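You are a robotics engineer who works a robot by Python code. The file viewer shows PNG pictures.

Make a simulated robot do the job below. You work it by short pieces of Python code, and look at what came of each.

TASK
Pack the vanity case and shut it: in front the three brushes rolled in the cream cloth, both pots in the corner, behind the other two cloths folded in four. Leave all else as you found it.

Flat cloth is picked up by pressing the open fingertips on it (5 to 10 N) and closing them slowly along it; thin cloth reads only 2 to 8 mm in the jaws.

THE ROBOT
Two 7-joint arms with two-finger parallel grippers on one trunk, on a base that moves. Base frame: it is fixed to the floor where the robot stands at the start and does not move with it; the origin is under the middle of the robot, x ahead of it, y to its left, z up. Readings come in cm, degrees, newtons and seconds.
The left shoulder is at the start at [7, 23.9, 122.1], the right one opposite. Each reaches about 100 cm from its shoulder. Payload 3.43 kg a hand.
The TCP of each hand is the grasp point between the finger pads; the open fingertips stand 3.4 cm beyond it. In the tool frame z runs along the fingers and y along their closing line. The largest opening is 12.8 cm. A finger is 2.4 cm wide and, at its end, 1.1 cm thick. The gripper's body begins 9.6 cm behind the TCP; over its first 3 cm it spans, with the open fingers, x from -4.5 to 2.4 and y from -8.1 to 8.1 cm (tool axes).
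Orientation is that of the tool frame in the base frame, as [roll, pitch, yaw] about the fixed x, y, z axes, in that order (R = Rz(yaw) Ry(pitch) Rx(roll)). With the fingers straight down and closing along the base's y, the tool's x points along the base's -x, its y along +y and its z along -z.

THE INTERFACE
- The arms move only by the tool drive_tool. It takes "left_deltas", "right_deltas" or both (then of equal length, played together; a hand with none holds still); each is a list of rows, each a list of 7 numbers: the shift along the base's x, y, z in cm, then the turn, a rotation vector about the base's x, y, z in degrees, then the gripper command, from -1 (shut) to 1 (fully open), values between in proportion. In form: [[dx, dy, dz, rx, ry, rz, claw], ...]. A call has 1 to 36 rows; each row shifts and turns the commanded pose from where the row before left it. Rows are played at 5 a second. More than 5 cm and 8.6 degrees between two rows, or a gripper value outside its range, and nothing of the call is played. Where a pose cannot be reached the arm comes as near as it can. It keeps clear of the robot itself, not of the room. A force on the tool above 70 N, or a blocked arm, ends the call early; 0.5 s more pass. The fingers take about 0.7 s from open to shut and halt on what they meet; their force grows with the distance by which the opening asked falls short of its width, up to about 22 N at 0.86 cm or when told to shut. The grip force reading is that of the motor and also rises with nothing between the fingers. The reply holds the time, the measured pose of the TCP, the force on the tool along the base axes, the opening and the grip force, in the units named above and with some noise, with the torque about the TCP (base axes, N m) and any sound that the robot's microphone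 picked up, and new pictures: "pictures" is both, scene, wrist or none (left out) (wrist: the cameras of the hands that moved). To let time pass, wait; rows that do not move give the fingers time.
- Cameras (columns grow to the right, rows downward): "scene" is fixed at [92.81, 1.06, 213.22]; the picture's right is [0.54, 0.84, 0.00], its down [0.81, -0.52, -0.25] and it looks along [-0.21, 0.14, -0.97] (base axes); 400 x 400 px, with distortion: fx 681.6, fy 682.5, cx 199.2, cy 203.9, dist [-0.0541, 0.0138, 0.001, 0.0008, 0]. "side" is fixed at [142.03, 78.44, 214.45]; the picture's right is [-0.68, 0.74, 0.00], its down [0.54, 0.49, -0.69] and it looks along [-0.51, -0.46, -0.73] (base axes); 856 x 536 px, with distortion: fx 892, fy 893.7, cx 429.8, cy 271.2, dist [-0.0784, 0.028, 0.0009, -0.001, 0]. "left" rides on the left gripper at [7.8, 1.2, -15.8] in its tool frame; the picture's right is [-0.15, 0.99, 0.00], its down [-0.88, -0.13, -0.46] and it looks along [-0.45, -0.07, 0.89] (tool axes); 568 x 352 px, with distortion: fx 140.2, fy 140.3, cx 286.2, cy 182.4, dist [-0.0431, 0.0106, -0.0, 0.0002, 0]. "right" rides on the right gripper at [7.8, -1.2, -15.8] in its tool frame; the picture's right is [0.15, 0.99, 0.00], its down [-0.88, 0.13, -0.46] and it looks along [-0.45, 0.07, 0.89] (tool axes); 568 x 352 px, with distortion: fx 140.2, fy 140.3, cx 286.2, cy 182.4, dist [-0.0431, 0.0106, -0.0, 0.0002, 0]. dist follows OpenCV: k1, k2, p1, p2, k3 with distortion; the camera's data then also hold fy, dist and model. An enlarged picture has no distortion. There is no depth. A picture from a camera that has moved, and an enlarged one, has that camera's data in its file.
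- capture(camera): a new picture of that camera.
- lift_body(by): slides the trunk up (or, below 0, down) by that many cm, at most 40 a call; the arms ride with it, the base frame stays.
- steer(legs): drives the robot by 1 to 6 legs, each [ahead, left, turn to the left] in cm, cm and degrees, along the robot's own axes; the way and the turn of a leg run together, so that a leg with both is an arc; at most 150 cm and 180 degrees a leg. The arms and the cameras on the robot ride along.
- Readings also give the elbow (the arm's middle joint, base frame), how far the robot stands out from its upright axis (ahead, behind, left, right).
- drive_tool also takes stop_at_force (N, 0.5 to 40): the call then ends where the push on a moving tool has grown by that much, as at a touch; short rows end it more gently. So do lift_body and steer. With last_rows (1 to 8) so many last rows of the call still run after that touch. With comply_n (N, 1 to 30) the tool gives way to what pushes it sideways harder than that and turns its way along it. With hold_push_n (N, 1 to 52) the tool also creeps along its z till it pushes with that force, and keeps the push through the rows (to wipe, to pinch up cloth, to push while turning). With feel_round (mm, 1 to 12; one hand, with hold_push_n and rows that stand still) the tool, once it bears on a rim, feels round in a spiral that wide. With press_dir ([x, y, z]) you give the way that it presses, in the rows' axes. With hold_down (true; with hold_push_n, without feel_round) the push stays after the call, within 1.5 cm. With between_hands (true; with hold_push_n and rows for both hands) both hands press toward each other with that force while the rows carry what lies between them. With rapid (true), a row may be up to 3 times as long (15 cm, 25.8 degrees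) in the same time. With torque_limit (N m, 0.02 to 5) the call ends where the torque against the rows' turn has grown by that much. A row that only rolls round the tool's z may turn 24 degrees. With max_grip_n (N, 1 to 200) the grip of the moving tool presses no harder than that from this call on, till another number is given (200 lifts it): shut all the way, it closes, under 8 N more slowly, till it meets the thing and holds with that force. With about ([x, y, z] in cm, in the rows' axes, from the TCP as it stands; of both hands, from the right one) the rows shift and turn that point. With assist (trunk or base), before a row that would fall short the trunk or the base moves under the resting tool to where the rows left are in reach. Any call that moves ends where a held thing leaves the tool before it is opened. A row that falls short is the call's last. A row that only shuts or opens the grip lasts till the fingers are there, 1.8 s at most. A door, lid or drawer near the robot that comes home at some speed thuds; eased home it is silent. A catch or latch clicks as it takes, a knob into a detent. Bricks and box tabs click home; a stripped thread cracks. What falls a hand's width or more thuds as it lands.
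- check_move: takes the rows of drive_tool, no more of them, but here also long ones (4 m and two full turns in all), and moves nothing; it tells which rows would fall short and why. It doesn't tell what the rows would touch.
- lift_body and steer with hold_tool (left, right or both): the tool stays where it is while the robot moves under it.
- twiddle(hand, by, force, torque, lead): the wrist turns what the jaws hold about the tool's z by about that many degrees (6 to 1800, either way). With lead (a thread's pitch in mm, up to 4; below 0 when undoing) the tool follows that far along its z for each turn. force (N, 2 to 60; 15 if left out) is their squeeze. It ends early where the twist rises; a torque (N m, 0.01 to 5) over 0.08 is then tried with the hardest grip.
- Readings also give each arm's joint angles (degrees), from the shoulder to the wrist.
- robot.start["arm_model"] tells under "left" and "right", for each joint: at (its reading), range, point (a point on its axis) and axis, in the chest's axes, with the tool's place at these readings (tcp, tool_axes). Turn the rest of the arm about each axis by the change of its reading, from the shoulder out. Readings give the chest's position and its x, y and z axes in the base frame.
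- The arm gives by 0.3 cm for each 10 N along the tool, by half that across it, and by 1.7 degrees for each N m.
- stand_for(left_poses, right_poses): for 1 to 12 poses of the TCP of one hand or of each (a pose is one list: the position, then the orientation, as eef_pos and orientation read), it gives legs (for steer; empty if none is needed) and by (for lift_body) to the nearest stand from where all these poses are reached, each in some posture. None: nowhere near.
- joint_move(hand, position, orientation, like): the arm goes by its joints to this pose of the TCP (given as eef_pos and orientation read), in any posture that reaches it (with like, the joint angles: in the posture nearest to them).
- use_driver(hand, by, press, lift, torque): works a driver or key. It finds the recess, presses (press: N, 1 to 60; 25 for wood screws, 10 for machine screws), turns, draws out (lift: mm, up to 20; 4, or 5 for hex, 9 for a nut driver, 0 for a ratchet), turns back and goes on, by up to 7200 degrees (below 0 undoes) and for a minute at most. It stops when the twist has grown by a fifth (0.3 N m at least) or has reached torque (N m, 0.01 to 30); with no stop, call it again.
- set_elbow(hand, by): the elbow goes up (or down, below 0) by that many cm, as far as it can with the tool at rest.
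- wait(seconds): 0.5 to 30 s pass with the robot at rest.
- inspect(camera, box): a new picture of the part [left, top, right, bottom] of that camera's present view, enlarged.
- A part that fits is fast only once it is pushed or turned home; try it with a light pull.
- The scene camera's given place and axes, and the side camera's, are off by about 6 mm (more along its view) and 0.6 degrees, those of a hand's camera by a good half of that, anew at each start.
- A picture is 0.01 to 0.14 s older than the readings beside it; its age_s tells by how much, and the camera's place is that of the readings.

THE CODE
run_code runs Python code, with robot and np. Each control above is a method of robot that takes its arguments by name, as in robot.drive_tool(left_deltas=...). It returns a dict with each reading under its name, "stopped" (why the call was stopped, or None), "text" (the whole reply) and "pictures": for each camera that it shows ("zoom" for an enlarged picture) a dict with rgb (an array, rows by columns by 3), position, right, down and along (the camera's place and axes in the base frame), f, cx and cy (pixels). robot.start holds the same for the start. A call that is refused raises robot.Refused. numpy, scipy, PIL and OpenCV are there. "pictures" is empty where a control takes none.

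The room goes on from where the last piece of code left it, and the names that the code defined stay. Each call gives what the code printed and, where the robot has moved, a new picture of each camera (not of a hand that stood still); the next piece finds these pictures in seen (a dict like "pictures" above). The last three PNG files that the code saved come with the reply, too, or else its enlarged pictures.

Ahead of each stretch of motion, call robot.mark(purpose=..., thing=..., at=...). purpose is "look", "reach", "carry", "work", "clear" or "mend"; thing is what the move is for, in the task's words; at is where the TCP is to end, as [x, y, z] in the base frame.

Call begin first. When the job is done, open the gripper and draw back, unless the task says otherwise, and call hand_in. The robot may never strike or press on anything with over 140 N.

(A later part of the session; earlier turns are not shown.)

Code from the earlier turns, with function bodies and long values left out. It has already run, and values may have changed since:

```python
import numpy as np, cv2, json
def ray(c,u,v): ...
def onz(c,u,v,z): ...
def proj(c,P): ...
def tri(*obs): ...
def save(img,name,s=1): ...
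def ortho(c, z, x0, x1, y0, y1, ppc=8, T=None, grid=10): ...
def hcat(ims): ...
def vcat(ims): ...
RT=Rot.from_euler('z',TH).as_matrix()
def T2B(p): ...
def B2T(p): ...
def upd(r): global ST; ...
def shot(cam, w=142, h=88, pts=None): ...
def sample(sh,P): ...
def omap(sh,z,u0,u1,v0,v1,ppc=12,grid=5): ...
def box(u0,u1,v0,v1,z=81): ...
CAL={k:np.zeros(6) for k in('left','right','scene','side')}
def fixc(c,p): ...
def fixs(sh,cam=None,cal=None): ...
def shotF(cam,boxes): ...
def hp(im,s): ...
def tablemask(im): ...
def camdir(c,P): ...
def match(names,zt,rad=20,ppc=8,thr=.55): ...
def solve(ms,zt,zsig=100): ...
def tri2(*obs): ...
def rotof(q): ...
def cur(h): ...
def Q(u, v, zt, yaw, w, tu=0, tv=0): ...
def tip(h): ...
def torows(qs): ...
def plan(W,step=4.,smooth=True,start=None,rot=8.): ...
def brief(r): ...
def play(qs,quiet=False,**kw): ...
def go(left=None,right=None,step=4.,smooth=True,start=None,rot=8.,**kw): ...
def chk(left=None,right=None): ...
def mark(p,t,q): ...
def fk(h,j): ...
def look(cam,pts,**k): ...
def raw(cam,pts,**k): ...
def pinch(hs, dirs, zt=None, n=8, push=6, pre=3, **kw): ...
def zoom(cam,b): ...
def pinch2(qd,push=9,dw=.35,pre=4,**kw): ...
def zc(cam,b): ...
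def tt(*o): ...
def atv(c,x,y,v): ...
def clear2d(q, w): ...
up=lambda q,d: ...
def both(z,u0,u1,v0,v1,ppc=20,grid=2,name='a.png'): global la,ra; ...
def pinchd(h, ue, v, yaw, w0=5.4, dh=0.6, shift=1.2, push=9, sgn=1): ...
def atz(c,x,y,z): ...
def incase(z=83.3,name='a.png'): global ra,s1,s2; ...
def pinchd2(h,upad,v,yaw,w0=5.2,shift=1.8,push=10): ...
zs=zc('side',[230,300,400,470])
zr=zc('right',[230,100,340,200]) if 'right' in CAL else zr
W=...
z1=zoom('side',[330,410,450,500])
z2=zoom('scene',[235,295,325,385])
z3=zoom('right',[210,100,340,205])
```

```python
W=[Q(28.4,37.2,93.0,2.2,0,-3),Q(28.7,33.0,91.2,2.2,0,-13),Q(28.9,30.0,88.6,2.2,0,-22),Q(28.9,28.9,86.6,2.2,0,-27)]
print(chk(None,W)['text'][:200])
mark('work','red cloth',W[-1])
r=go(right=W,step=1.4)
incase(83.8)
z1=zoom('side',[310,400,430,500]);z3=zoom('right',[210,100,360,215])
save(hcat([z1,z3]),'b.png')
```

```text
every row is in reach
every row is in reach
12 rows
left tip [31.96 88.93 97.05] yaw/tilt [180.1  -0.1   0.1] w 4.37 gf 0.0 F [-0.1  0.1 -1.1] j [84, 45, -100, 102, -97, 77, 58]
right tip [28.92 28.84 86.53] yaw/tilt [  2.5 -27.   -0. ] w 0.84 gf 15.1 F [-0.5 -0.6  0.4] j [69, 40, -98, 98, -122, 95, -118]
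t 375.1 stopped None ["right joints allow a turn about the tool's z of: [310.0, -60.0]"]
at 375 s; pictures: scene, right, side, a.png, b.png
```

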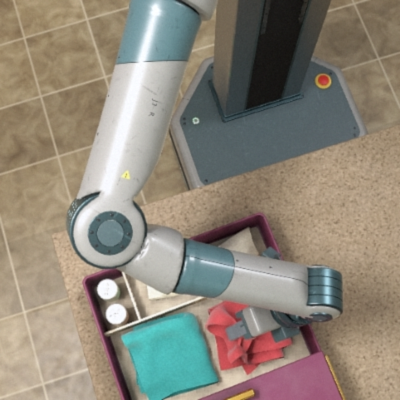

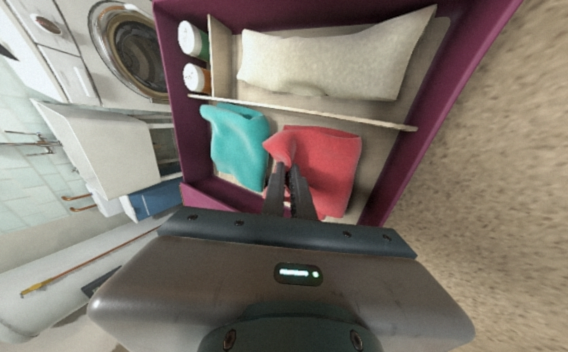

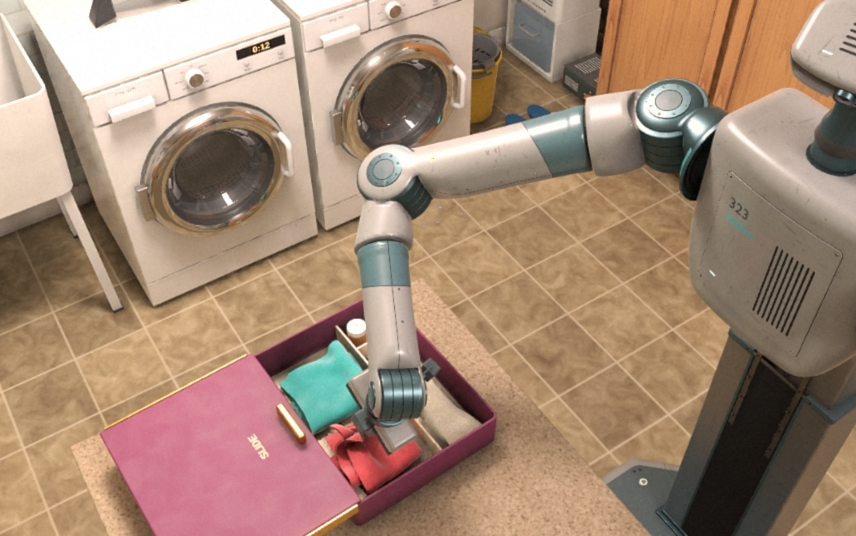

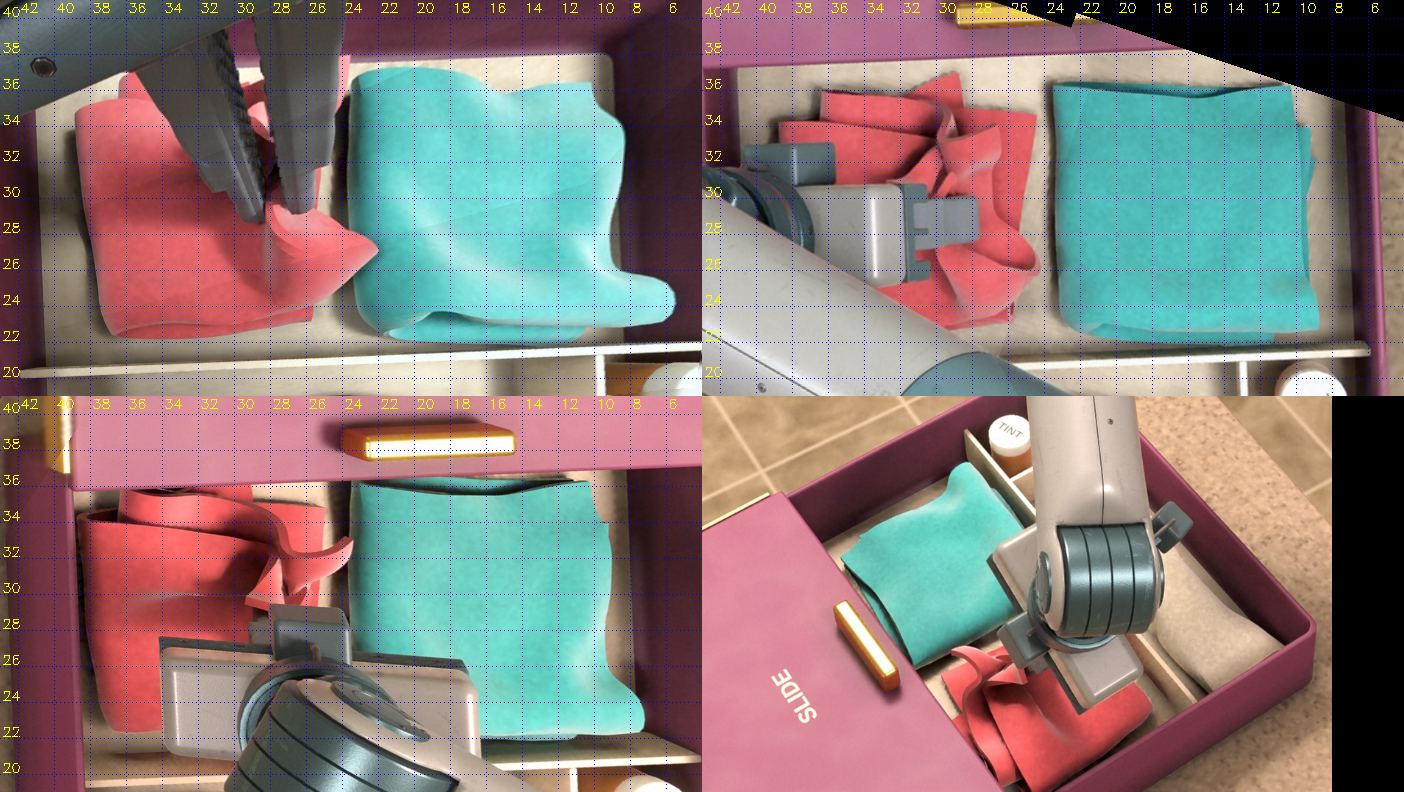

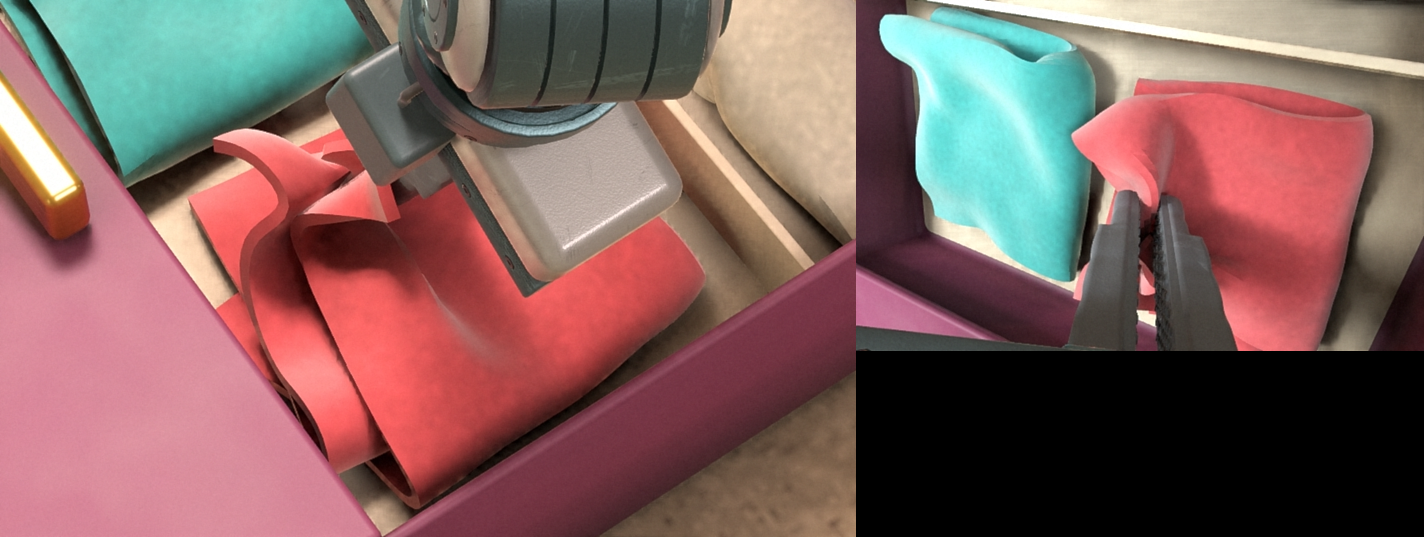

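```python
q1=Q(28.9,28.7,86.8,2.2,4.4,-27);q2=Q(28.9,30.5,91.5,2.2,4.4,-20);q3=Q(29.5,30.5,98,-5,4.5,-5)
mark('clear','red cloth',q3)
r=go(right=[Q(28.9,28.8,86.65,2.2,1.8,-27),Q(28.9,28.75,86.7,2.2,3.1,-27),q1,q1],step=1.0,smooth=False,quiet=True)
r=go(right=[q2,q3],step=2.2)
incase(83.8)
z1=zoom('side',[310,400,430,500]);z3=zoom('right',[210,100,360,215])
save(hcat([z1,z3]),'b.png')
```

```text
9 rows
left tip [31.97 88.91 97.04] yaw/tilt [180.   -0.    0.1] w 4.37 gf 0.1 F [-0.2  0.  -0.7] j [84, 45, -100, 102, -97, 77, 58]
right tip [29.5  30.47 97.98] yaw/tilt [-5.2 -5.  -0.2] w 4.43 gf 0.1 F [-0.3 -0.2  0.5] j [74, 52, -85, 107, -105, 89, -120]
t 378.5 stopped None ["right joints allow a turn about the tool's z of: [300.0, -50.0]"]
at 379 s; pictures: scene, right, side, a.png, b.png
```

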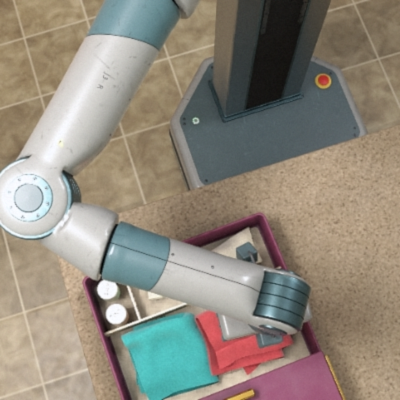

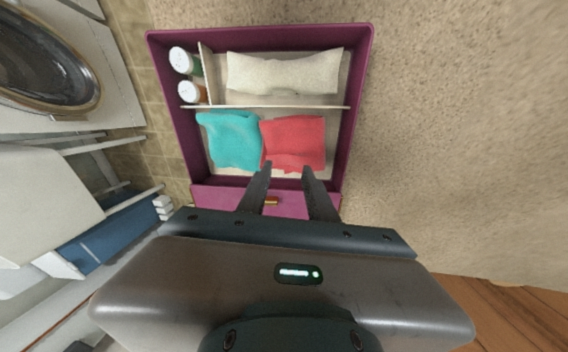

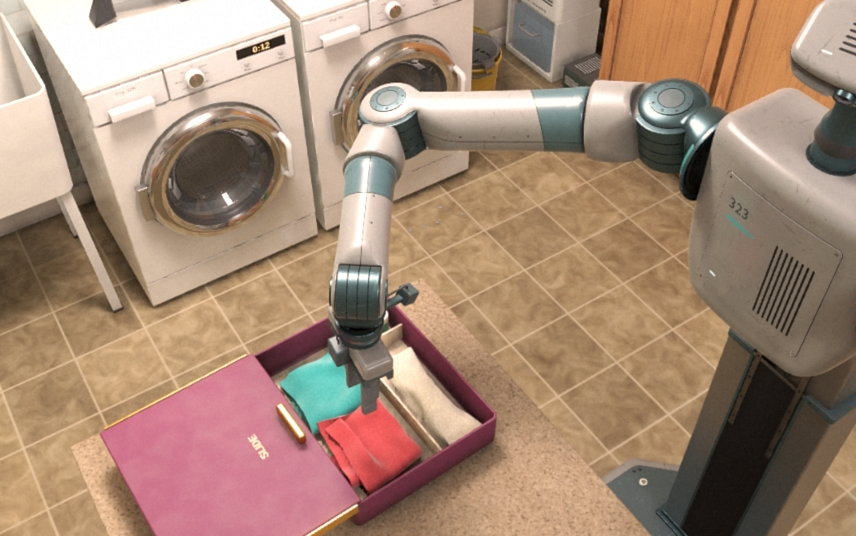

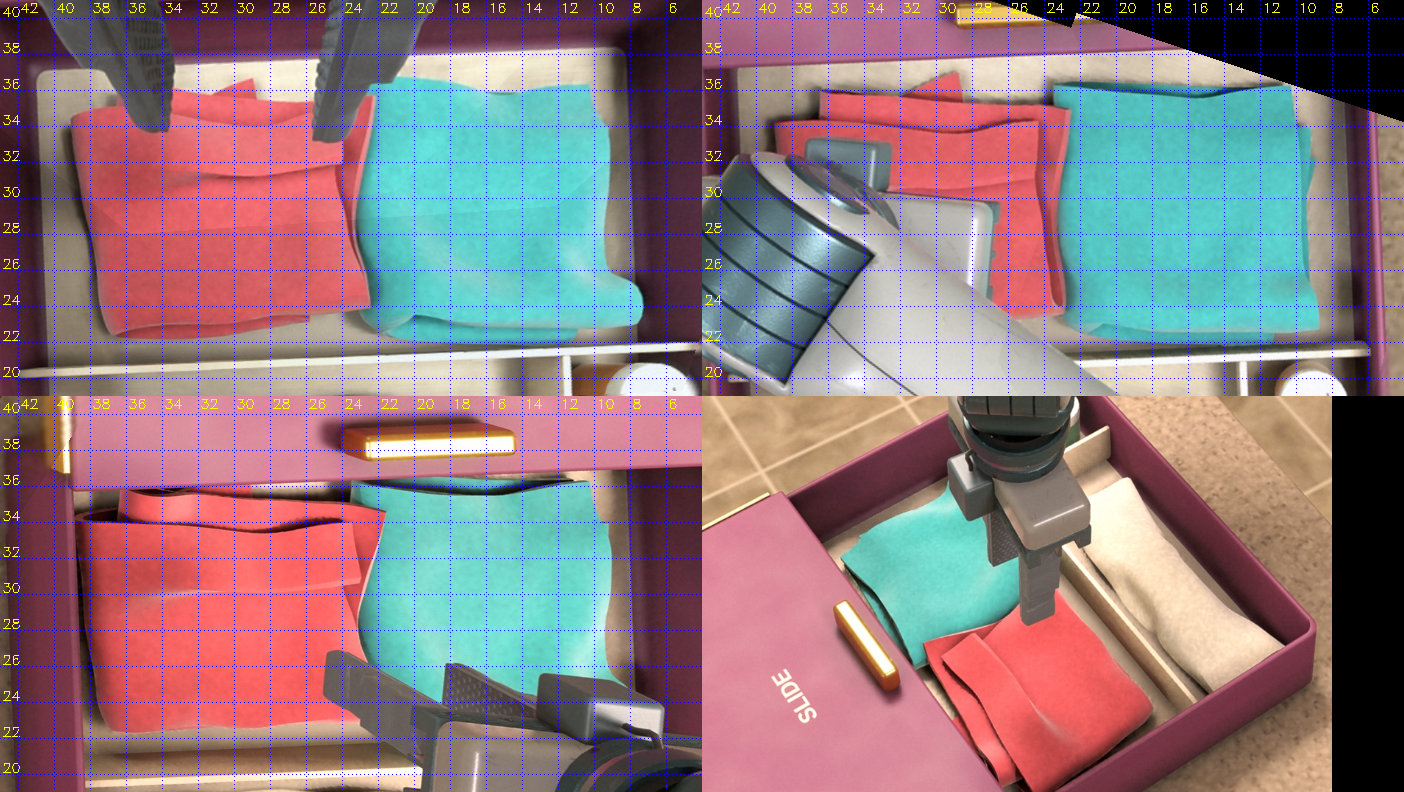

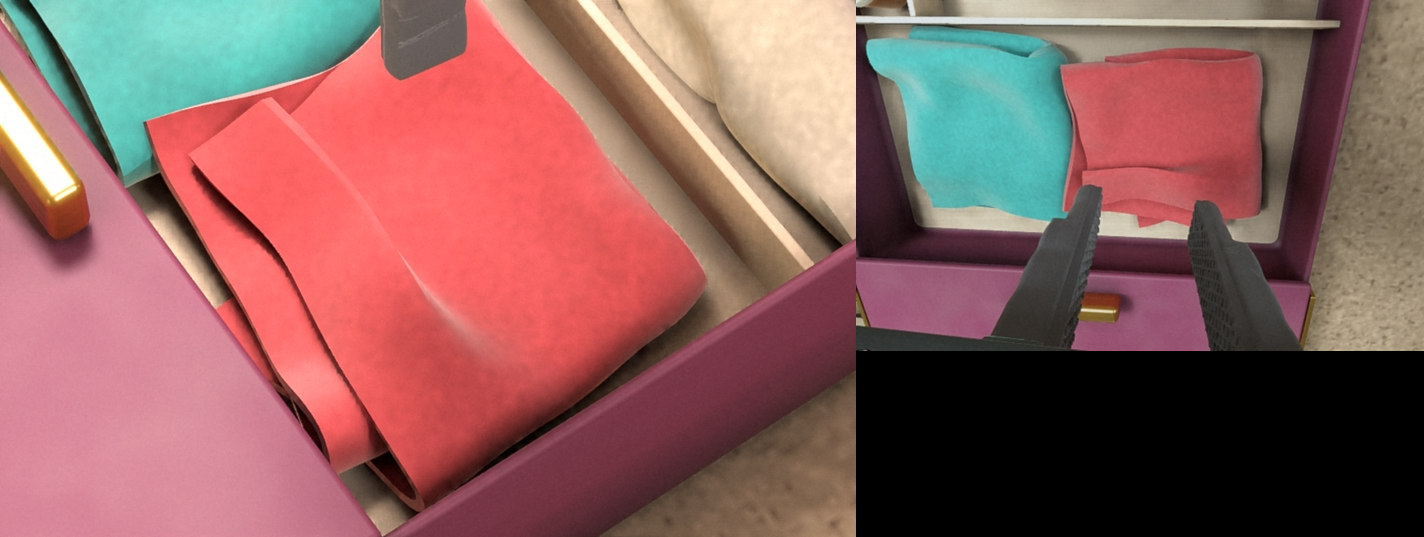

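```python
zs=zc('side',[310,405,400,500]);zn=zc('scene',[205,325,300,385]);zr=zc('right',[250,108,335,180])
for z in (zs,zn,zr):print(z['rgb'].shape)
save(zs['rgb'],'a.png');save(cv2.resize(zn['rgb'],None,fx=2,fy=2),'b.png');save(cv2.resize(zr['rgb'],None,fx=2,fy=2),'c.png')
print(B2T(np.array([92.81,1.06,213.22])))
```

```text
(537, 856, 3)
(400, 400, 3)
(351, 568, 3)
[ 36.64  19.32 213.22]
at 379 s; pictures: a.png, b.png, c.png
```

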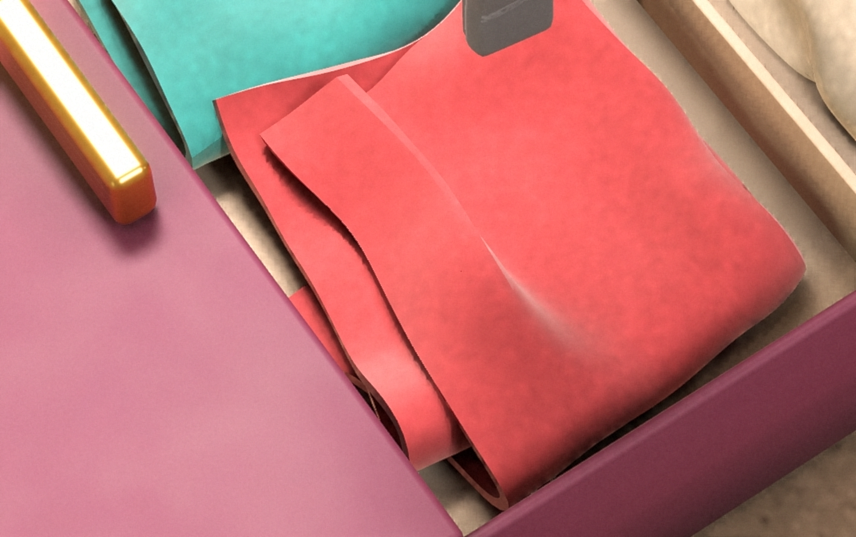

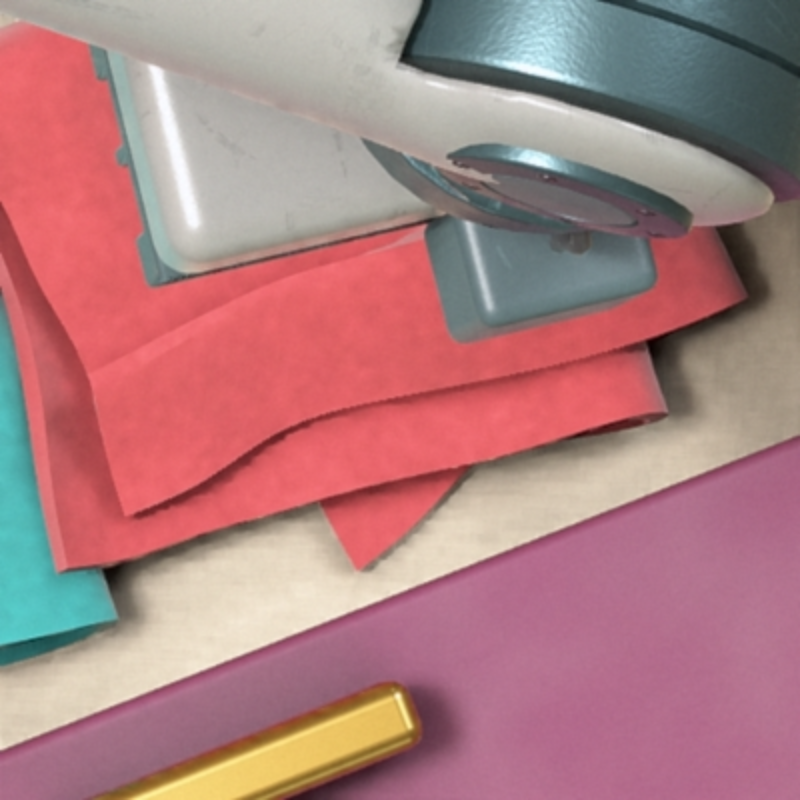

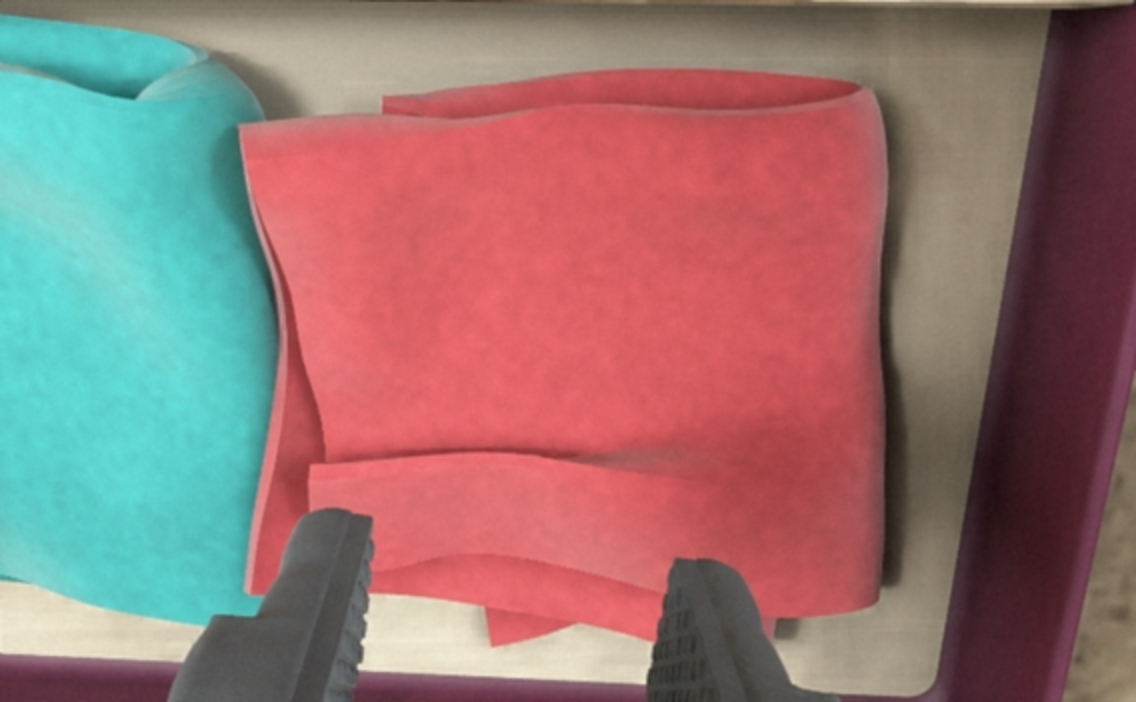

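```python
P={'I top':[(zs,215,100),(zn,29,286),(zr,123,296)],'O top':[(zs,261,135),(zn,64,258)],'pleat':[(zs,345,75),(zn,45,188),(zr,155,233)],'O bot':[(zn,180,285),(zr,245,323)],
'teal c':[(zs,192,167),(zn,58,311)],'I loop':[(zs,415,469),(zn,333,206)],'O loop':[(zs,508,508),(zn,373,148),(zr,439,301)],'crease fold':[(zs,804,270),(zr,436,45)]}
for k,o in P.items(): print(k,*tt(*o))
print('I edge');
for x,y in [(120,556),(200,533),(320,500),(470,465),(600,430)]: print(atz(zn,x/2,y/2,84.3))
print('O edge');
for x,y in [(200,485),(270,440),(350,410),(500,375),(640,345)]: print(atz(zn,x/2,y/2,84.6))
print('crease top',atz(zr,120,62,85),atz(zr,120,62,84.3),'crease bot',atz(zr,192,48,83.2))
# heights along I's open edge: intersect side rays with the vertical plane of that edge
a=atz(zn,60,278,84.3);b=atz(zn,300,215,84.3)
def onplane(c,x,y,a,b):
    o,d=ray(c,x,y);o=B2T(o);d=d@RT;n=np.array([b[1]-a[1],-(b[0]-a[0]),0]);return o+d*((a-o)@n)/(d@n)
for x,y in [(232,145),(262,200),(300,270),(335,330),(352,365),(380,395),(400,430)]: print('I',onplane(zs,x,y,a,b))
```

```text
I top [34.95 22.58 85.38] [0.06 0.07 0.06]
O top [34.3  24.36 85.14] [0.03 0.03]
pleat [31.28 24.5  86.08] [0.02 0.01 0.03]
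O bot [37.01 28.9  83.01] [0.01 0.01]
teal c [36.34 23.42 83.9 ] [0.03 0.03]
I loop [35.9  36.38 84.1 ] [0.06 0.06]
O loop [34.23 38.98 84.16] [0.05 0.1  0.08]
crease fold [22.43 36.84 83.6 ] [0.04 0.04]
I edge
[35.06 23.94 84.3 ]
[35.16 25.76 84.3 ]
[35.33 28.48 84.3 ]
[35.66 31.86 84.3 ]
[35.86 34.83 84.3 ]
O edge
[34.19 26.08 84.6 ]
[33.77 27.85 84.6 ]
[33.72 29.73 84.6 ]
[34.06 33.11 84.6 ]
[34.42 36.26 84.6 ]
crease top [23.82 22.8  85.  ] [23.87 22.61 84.3 ] crease bot [23.15 25.76 83.2 ]
I [35.06 23.84 84.59]
I [35.22 26.02 84.47]
I [35.42 28.73 84.3 ]
I [35.6  31.24 84.5 ]
I [35.68 32.36 84.14]
I [35.84 34.55 85.66]
I [35.94 35.91 85.71]
at 379 s; pictures: none, as the robot has not moved
```

```python
W=[Q(29.9,30.3,94.5,-55,7.5,0,1),Q(29.9,30.2,89.5,-88,8.6,0,2.1),Q(29.9,30.2,85.6,-88,8.6,0,2.1)]
print(chk(None,W+[Q(29.9,32.6,83.6,-88,8.6,0,2.1)])['text'][:200])
mark('reach','red cloth',W[-1])
r=go(right=W,step=2.0)
zs=zc('side',[310,395,420,500]);zr=zc('right',[190,90,380,230]);zn=zc('scene',[195,300,305,390])
save(vcat([hcat([zs['rgb'],zn['rgb']]),zr['rgb']]),'a.png')
```

```text
every row is in reach
every row is in reach
16 rows
left tip [31.95 88.91 97.06] yaw/tilt [180.   -0.    0.1] w 4.37 gf 0.0 F [-0.1  0.4 -0.9] j [84, 45, -100, 102, -97, 77, 58]
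right tip [29.89 30.23 85.6 ] yaw/tilt [-87.9   0.1   2.3] w 8.56 gf 0.1 F [ 0.  -0.1  0.9] j [60, 49, -81, 94, -109, 79, -46]
t 382.3 stopped None ["right joints allow a turn about the tool's z of: [240.0, -130.0]"]
at 382 s; pictures: scene, right, side, a.png
```

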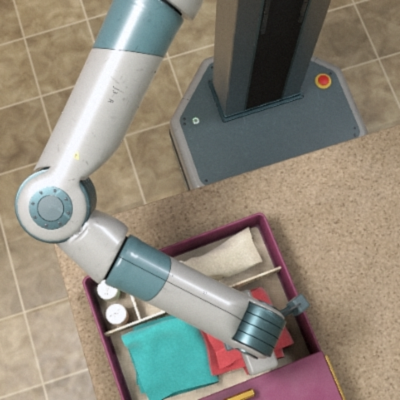

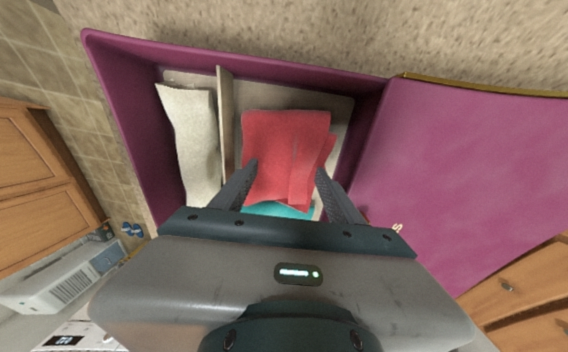

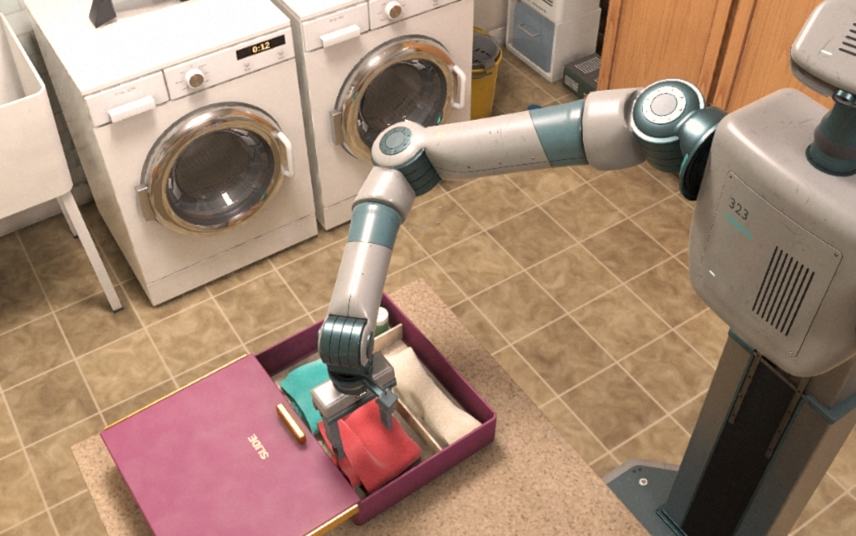

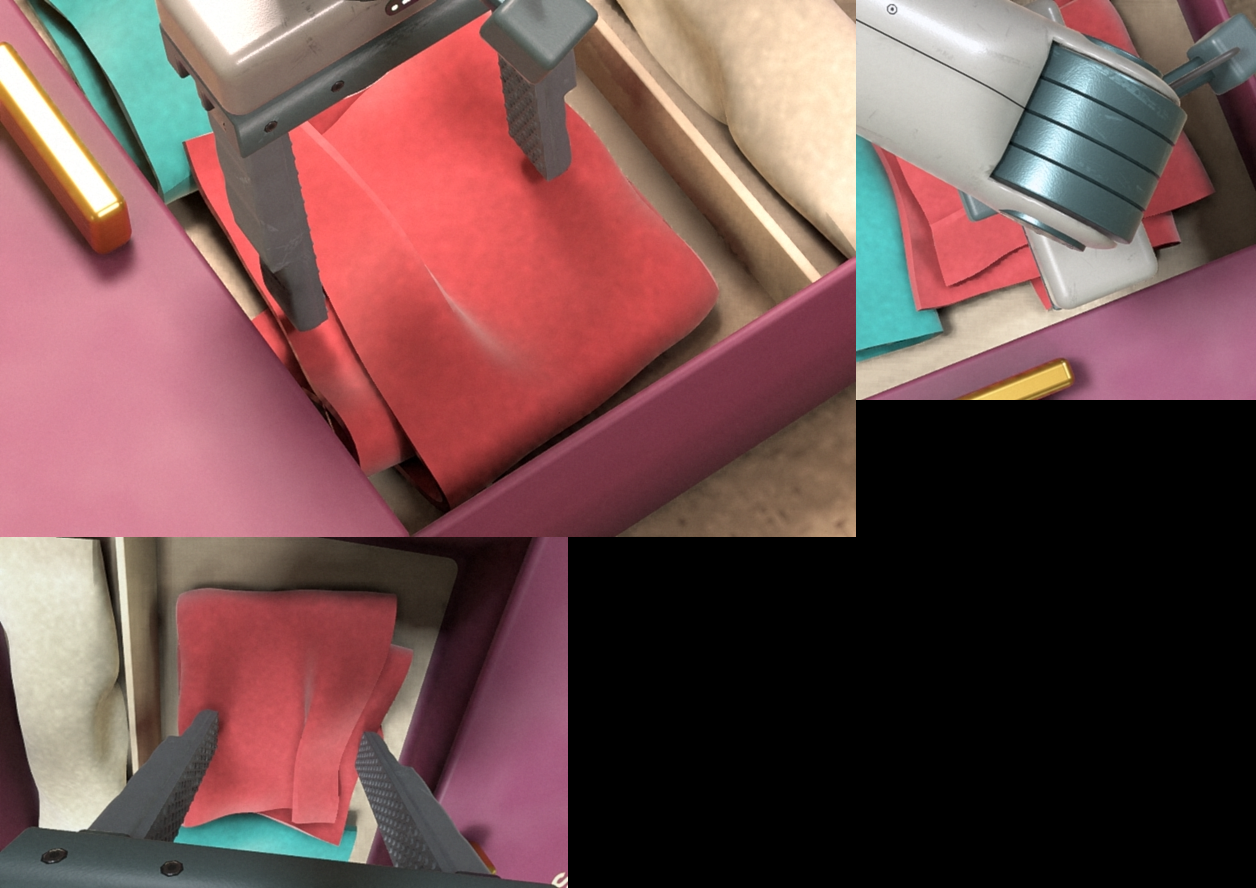

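```python
mark('work','red cloth',Q(30,32.4,83.7,-88,8.6,0,2.1))
r=go(right=[Q(29.9,30.2,83.2,-88,8.6,0,2.1)],step=.2,smooth=False,stop_at_force=3)
zt=tip('right')[2];print(zt,r['right']['force'] if 'right' in r and isinstance(r['right'],dict) and 'force' in r['right'] else '')
```

```text
13 rows
left tip [31.96 88.91 97.04] yaw/tilt [180.   -0.    0.1] w 4.37 gf 0.1 F [-0.2  0.3 -1.2] j [84, 45, -100, 102, -97, 77, 58]
right tip [29.91 30.24 83.95] yaw/tilt [-87.9   0.    2.4] w 8.56 gf 0.6 F [-0.1 -0.5  3.6] j [59, 48, -82, 93, -110, 78, -47]
t 385.1 stopped stopped in row 12 (right hand): the force on the tool changed by as much as was asked; the commanded pose now lies on the row's line, as far along as the tool got ["right joints allow a turn about the tool's z of: [250.0, -130.0]", "stopped in row 12 (right hand): the force on the tool changed by as much as was asked; the commanded pose now lies on the row's line, as far along as the tool got"]
83.95298755161627
at 385 s; pictures: scene, right, side
```

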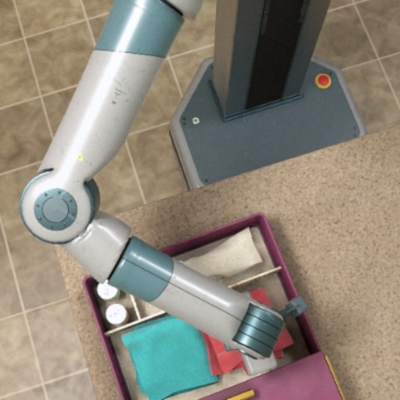

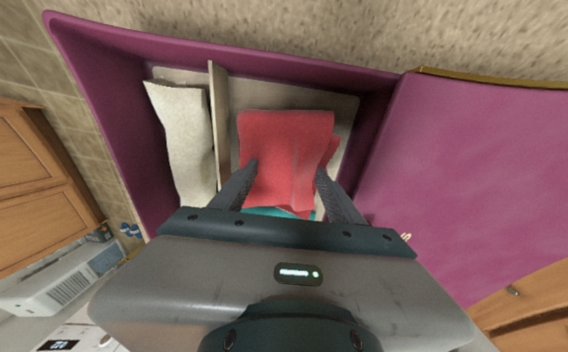

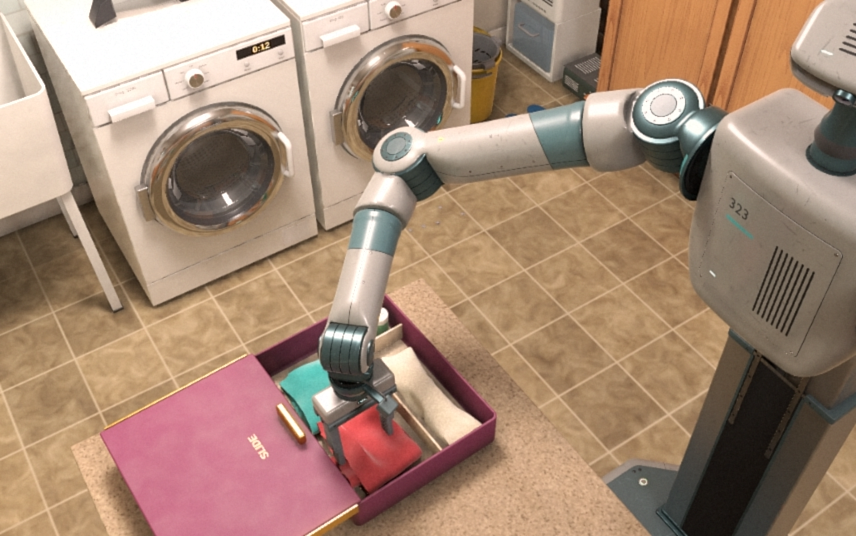

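```python
print({k:v for k,v in r.items() if 'torque' in k} or r['text'][:900])
def trio():
    zs=zc('side',[310,395,420,500]);zr=zc('right',[205,90,365,230]);zn=zc('scene',[195,300,305,390]);return zs,zr,zn
A=trio()
d=RT@np.array([0.02,0.3,0.0])
r=robot.drive_tool(right_deltas=[[d[0],d[1],0,0,0,0,8.6/6.4-1]]*4);upd(r);brief(r)
B=trio()
save(vcat([hcat([A[0]['rgb'],A[2]['rgb']]),hcat([B[0]['rgb'],B[2]['rgb']])]),'a.png');save(hcat([A[1]['rgb'],B[1]['rgb']]),'b.png')
```

```text
{'left_torque': [-0.04, -0.02, 0.0], 'right_torque': [-0.01, 0.09, 0.0]}
left tip [31.95 88.91 97.06] yaw/tilt [180.   0.   0.] w 4.37 gf 0.1 F [-0.1  0.5 -1.1] j [84, 45, -100, 102, -97, 77, 58]
right tip [29.97 31.46 83.98] yaw/tilt [-87.9  -0.2   2.1] w 8.56 gf 0.1 F [-0.  -1.5  3. ] j [59, 47, -82, 93, -111, 78, -45]
t 386.5 stopped None ["right joints allow a turn about the tool's z of: [250.0, -130.0]"]
at 387 s; pictures: scene, right, side, a.png, b.png
```

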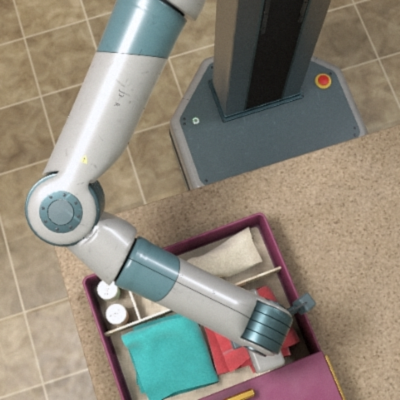

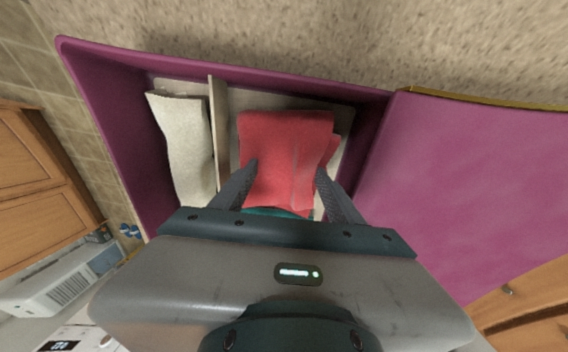

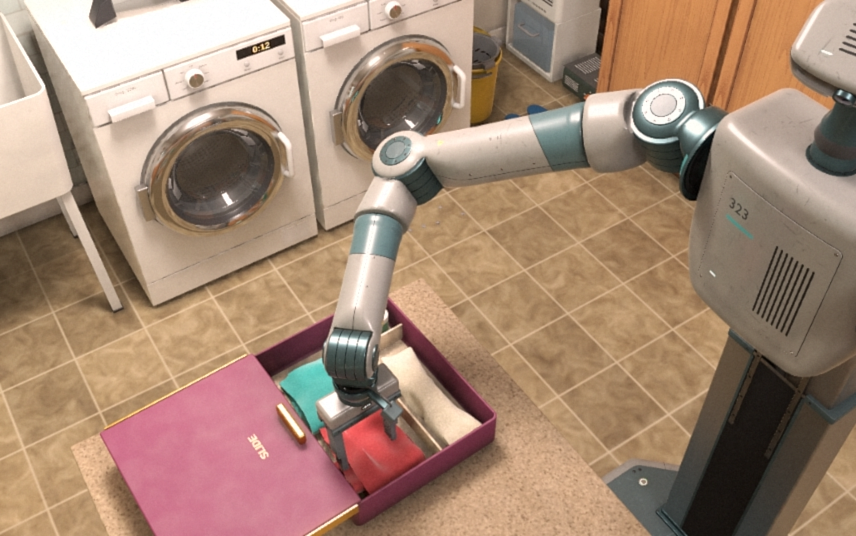

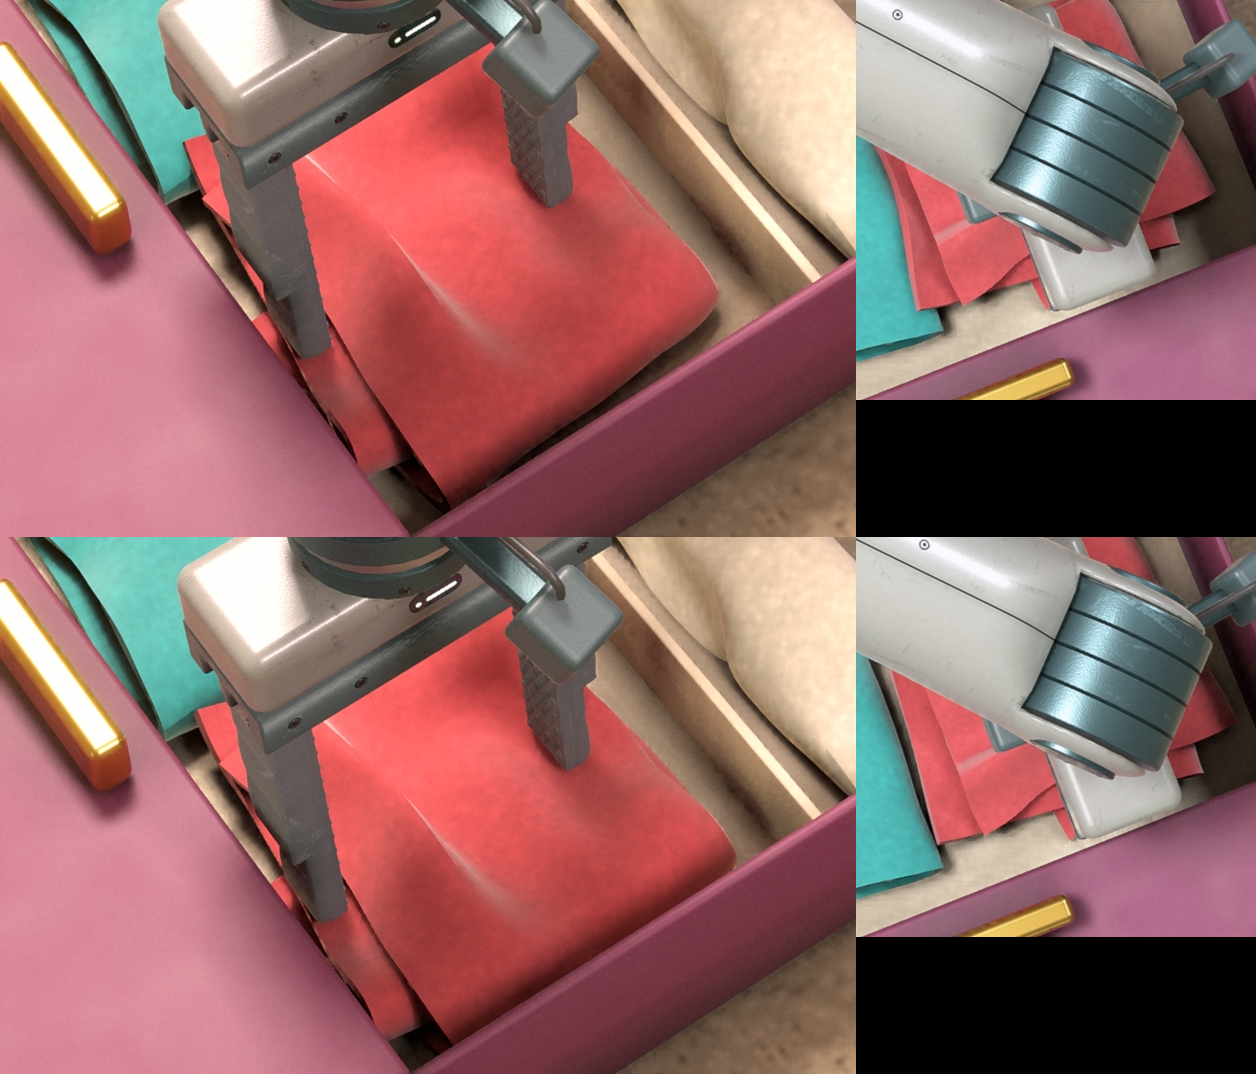

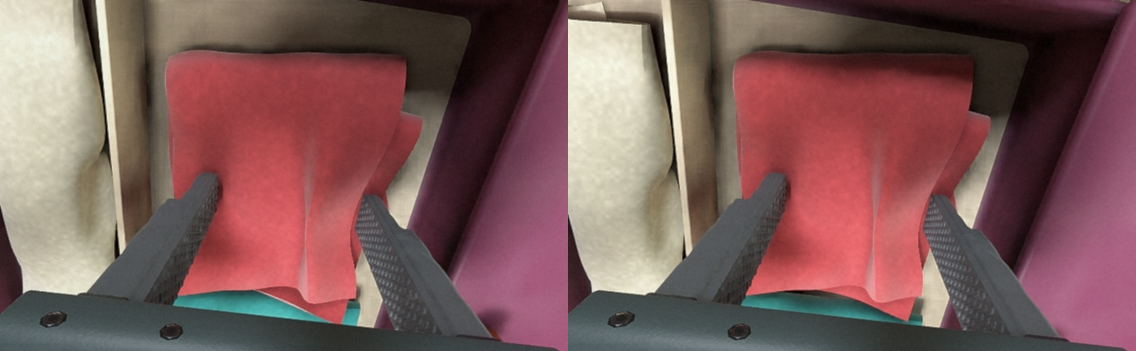

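```python
zs=A[0]
for n,(x,y) in dict(tip_out=(303,358),tip_in=(330,350),step=(285,298),mid=(270,250),top=(252,185),top_in=(295,165)).items(): print(n,atv(zs,x,y,31.44))
for x,y in [(170,210),(290,372),(400,520)]: print('lid',atz(zs,x,y,90))
z=zc('side',[320,415,375,480]);save(z['rgb'],'a.png')
```

```text
tip_out [35.38 31.44 84.05]
tip_in [34.39 31.44 83.64]
step [35.69 31.44 88.03]
mid [35.95 31.44 91.11]
top [36.22 31.44 95.08]
top_in [34.69 31.44 94.91]
lid [37.66 27.64 90.  ]
lid [37.35 35.04 90.  ]
lid [37.08 41.45 90.  ]
at 387 s; pictures: a.png
```

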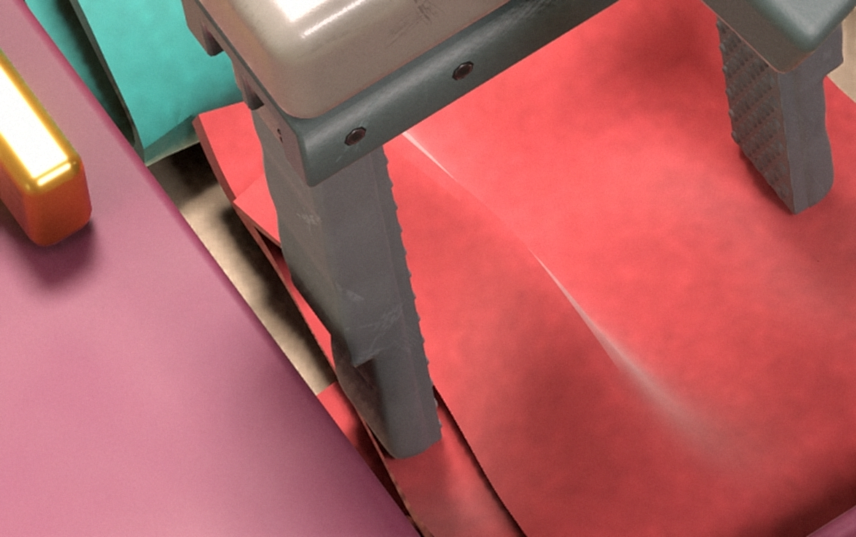

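```python
W=[Q(29.97,31.6,85.8,-88,8.6,0,1.5),Q(30.1,33.2,87.3,-88,8.6,0,.7),Q(30.2,35.2,87.2,-88,8.6,0,0)]
mark('reach','red cloth',W[-1])
r=go(right=W,step=1.2)
zs=zc('side',[310,395,420,500]);zr=zc('right',[205,100,365,240]);zn=zc('scene',[195,300,305,390])
save(vcat([hcat([zs['rgb'],zn['rgb']]),cv2.resize(zr['rgb'],None,fx=1.5,fy=1.5)]),'a.png')
```

```text
8 rows
left tip [31.95 88.92 97.05] yaw/tilt [180.   -0.    0.1] w 4.37 gf 0.0 F [-0.  -0.2 -0.8] j [84, 45, -100, 102, -97, 77, 58]
right tip [30.2  35.22 87.14] yaw/tilt [-87.9   0.1   0.1] w 8.56 gf 0.1 F [-0.4 -0.   0.7] j [61, 46, -81, 99, -112, 81, -39]
t 388.5 stopped None ["right joints allow a turn about the tool's z of: [240.0, -130.0]"]
at 388 s; pictures: scene, right, side, a.png
```

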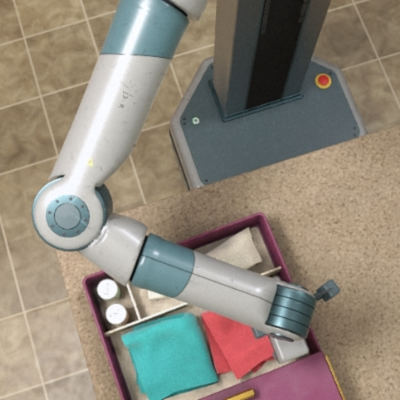

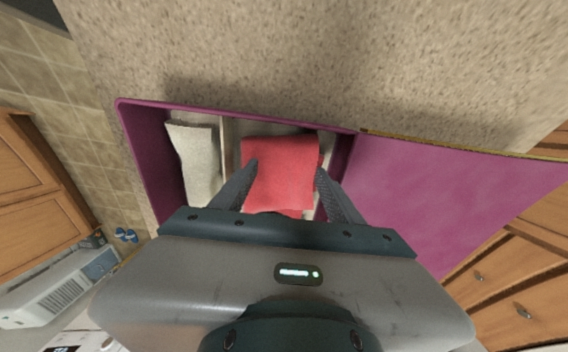

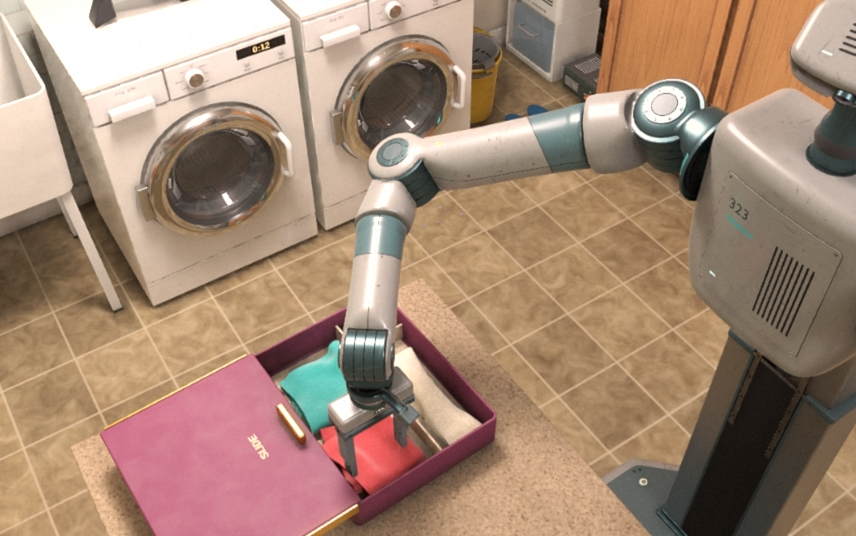

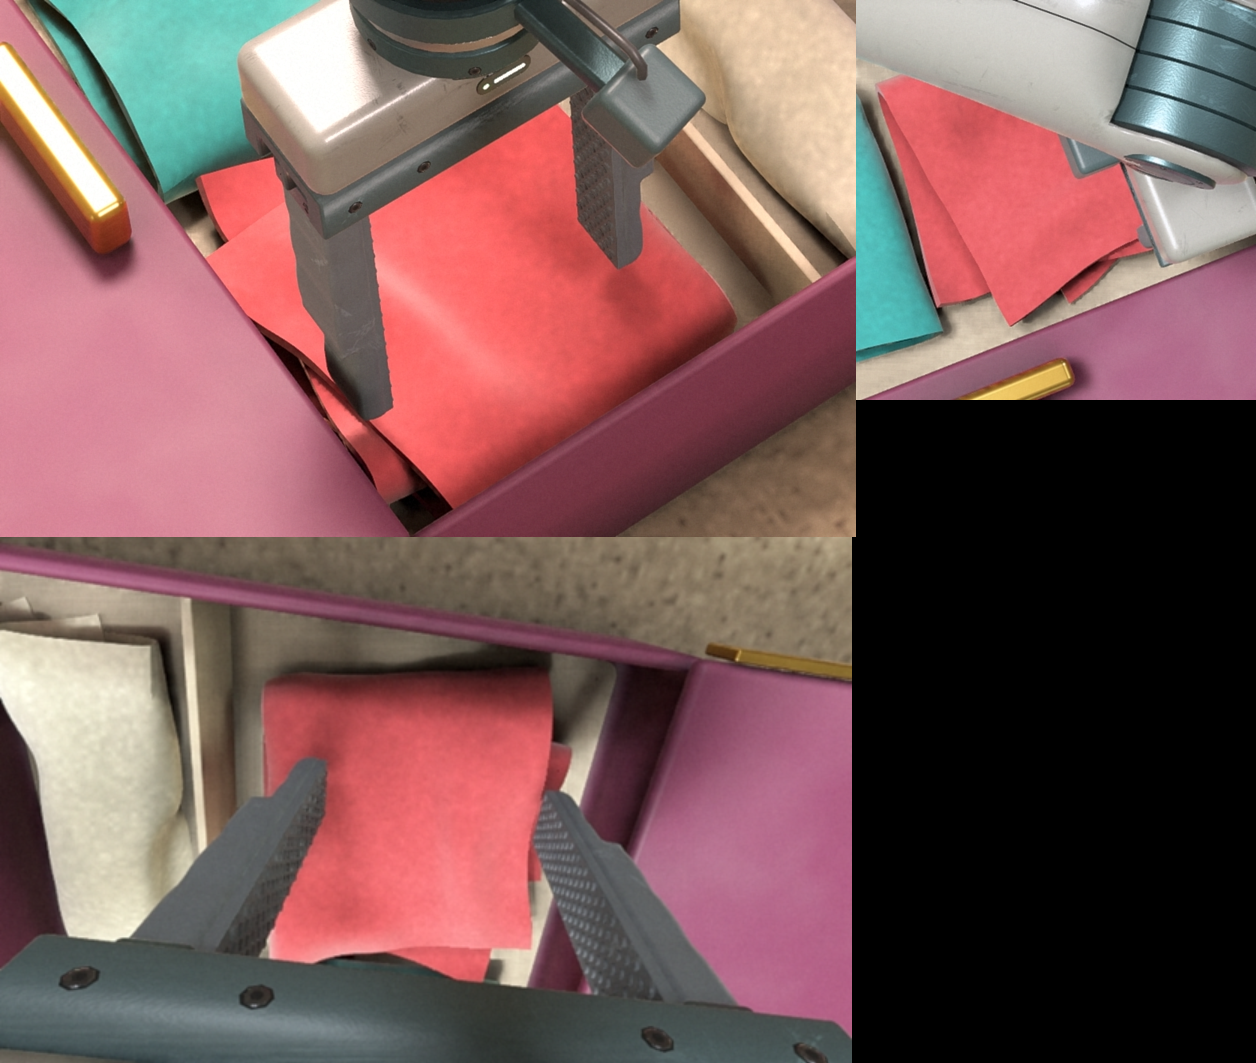

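```python
s=1.5
P={'I top':[(zs,198,177),(zn,936-856,307),(zr,487/s,(985-537)/s)],'O top':[(zn,1011-856,325),(zr,531/s,(948-537)/s)],'O bot':[(zn,1071-856,303),(zr,541/s,(881-537)/s)],
'crease top':[(zn,878-856,92),(zr,270/s,(950-537)/s)],'I loop':[(zs,388,503),(zr,571/s,(749-537)/s)],'crease fold':[(zs,735,325),(zr,266/s,(683-537)/s)]}
for k,o in P.items(): print(k,*tt(*o))
for z in (83.6,84.2): print('O loop',atz(zr,549/s,(667-537)/s,z),'mid',atz(zr,400/s,(675-537)/s,z),'crease',atz(zr,268/s,(680-537)/s,z))
ra=look('right',box(20,40,20,42,84));s1=fixs(shotF('scene',[[180,295,260,375],[220,300,310,385]]))
save(hcat([omap(ra,84.3,19,41,19,43,26,2),omap(s1,84.3,19,41,19,43,26,2)]),'a.png')
z=zc('side',[335,450,395,505]);save(z['rgb'],'b.png')
```

```text
I top [35.16 23.6  84.48] [0.17 0.13 0.26]
O top [37.11 26.78 84.54] [0.02 0.02]
O bot [37.04 30.12 83.05] [0.05 0.05]
crease top [23.65 24.18 84.61] [0.32 0.32]
I loop [35.87 37.76 84.5 ] [0.11 0.11]
crease fold [22.28 37.74 82.9 ] [0.11 0.11]
O loop [34.23 40.72 83.6 ] mid [28.02 39.27 83.6 ] crease [22.44 38.05 83.6 ]
O loop [34.08 40.78 84.2 ] mid [28.04 39.36 84.2 ] crease [22.6  38.18 84.2 ]
at 388 s; pictures: a.png, b.png
```

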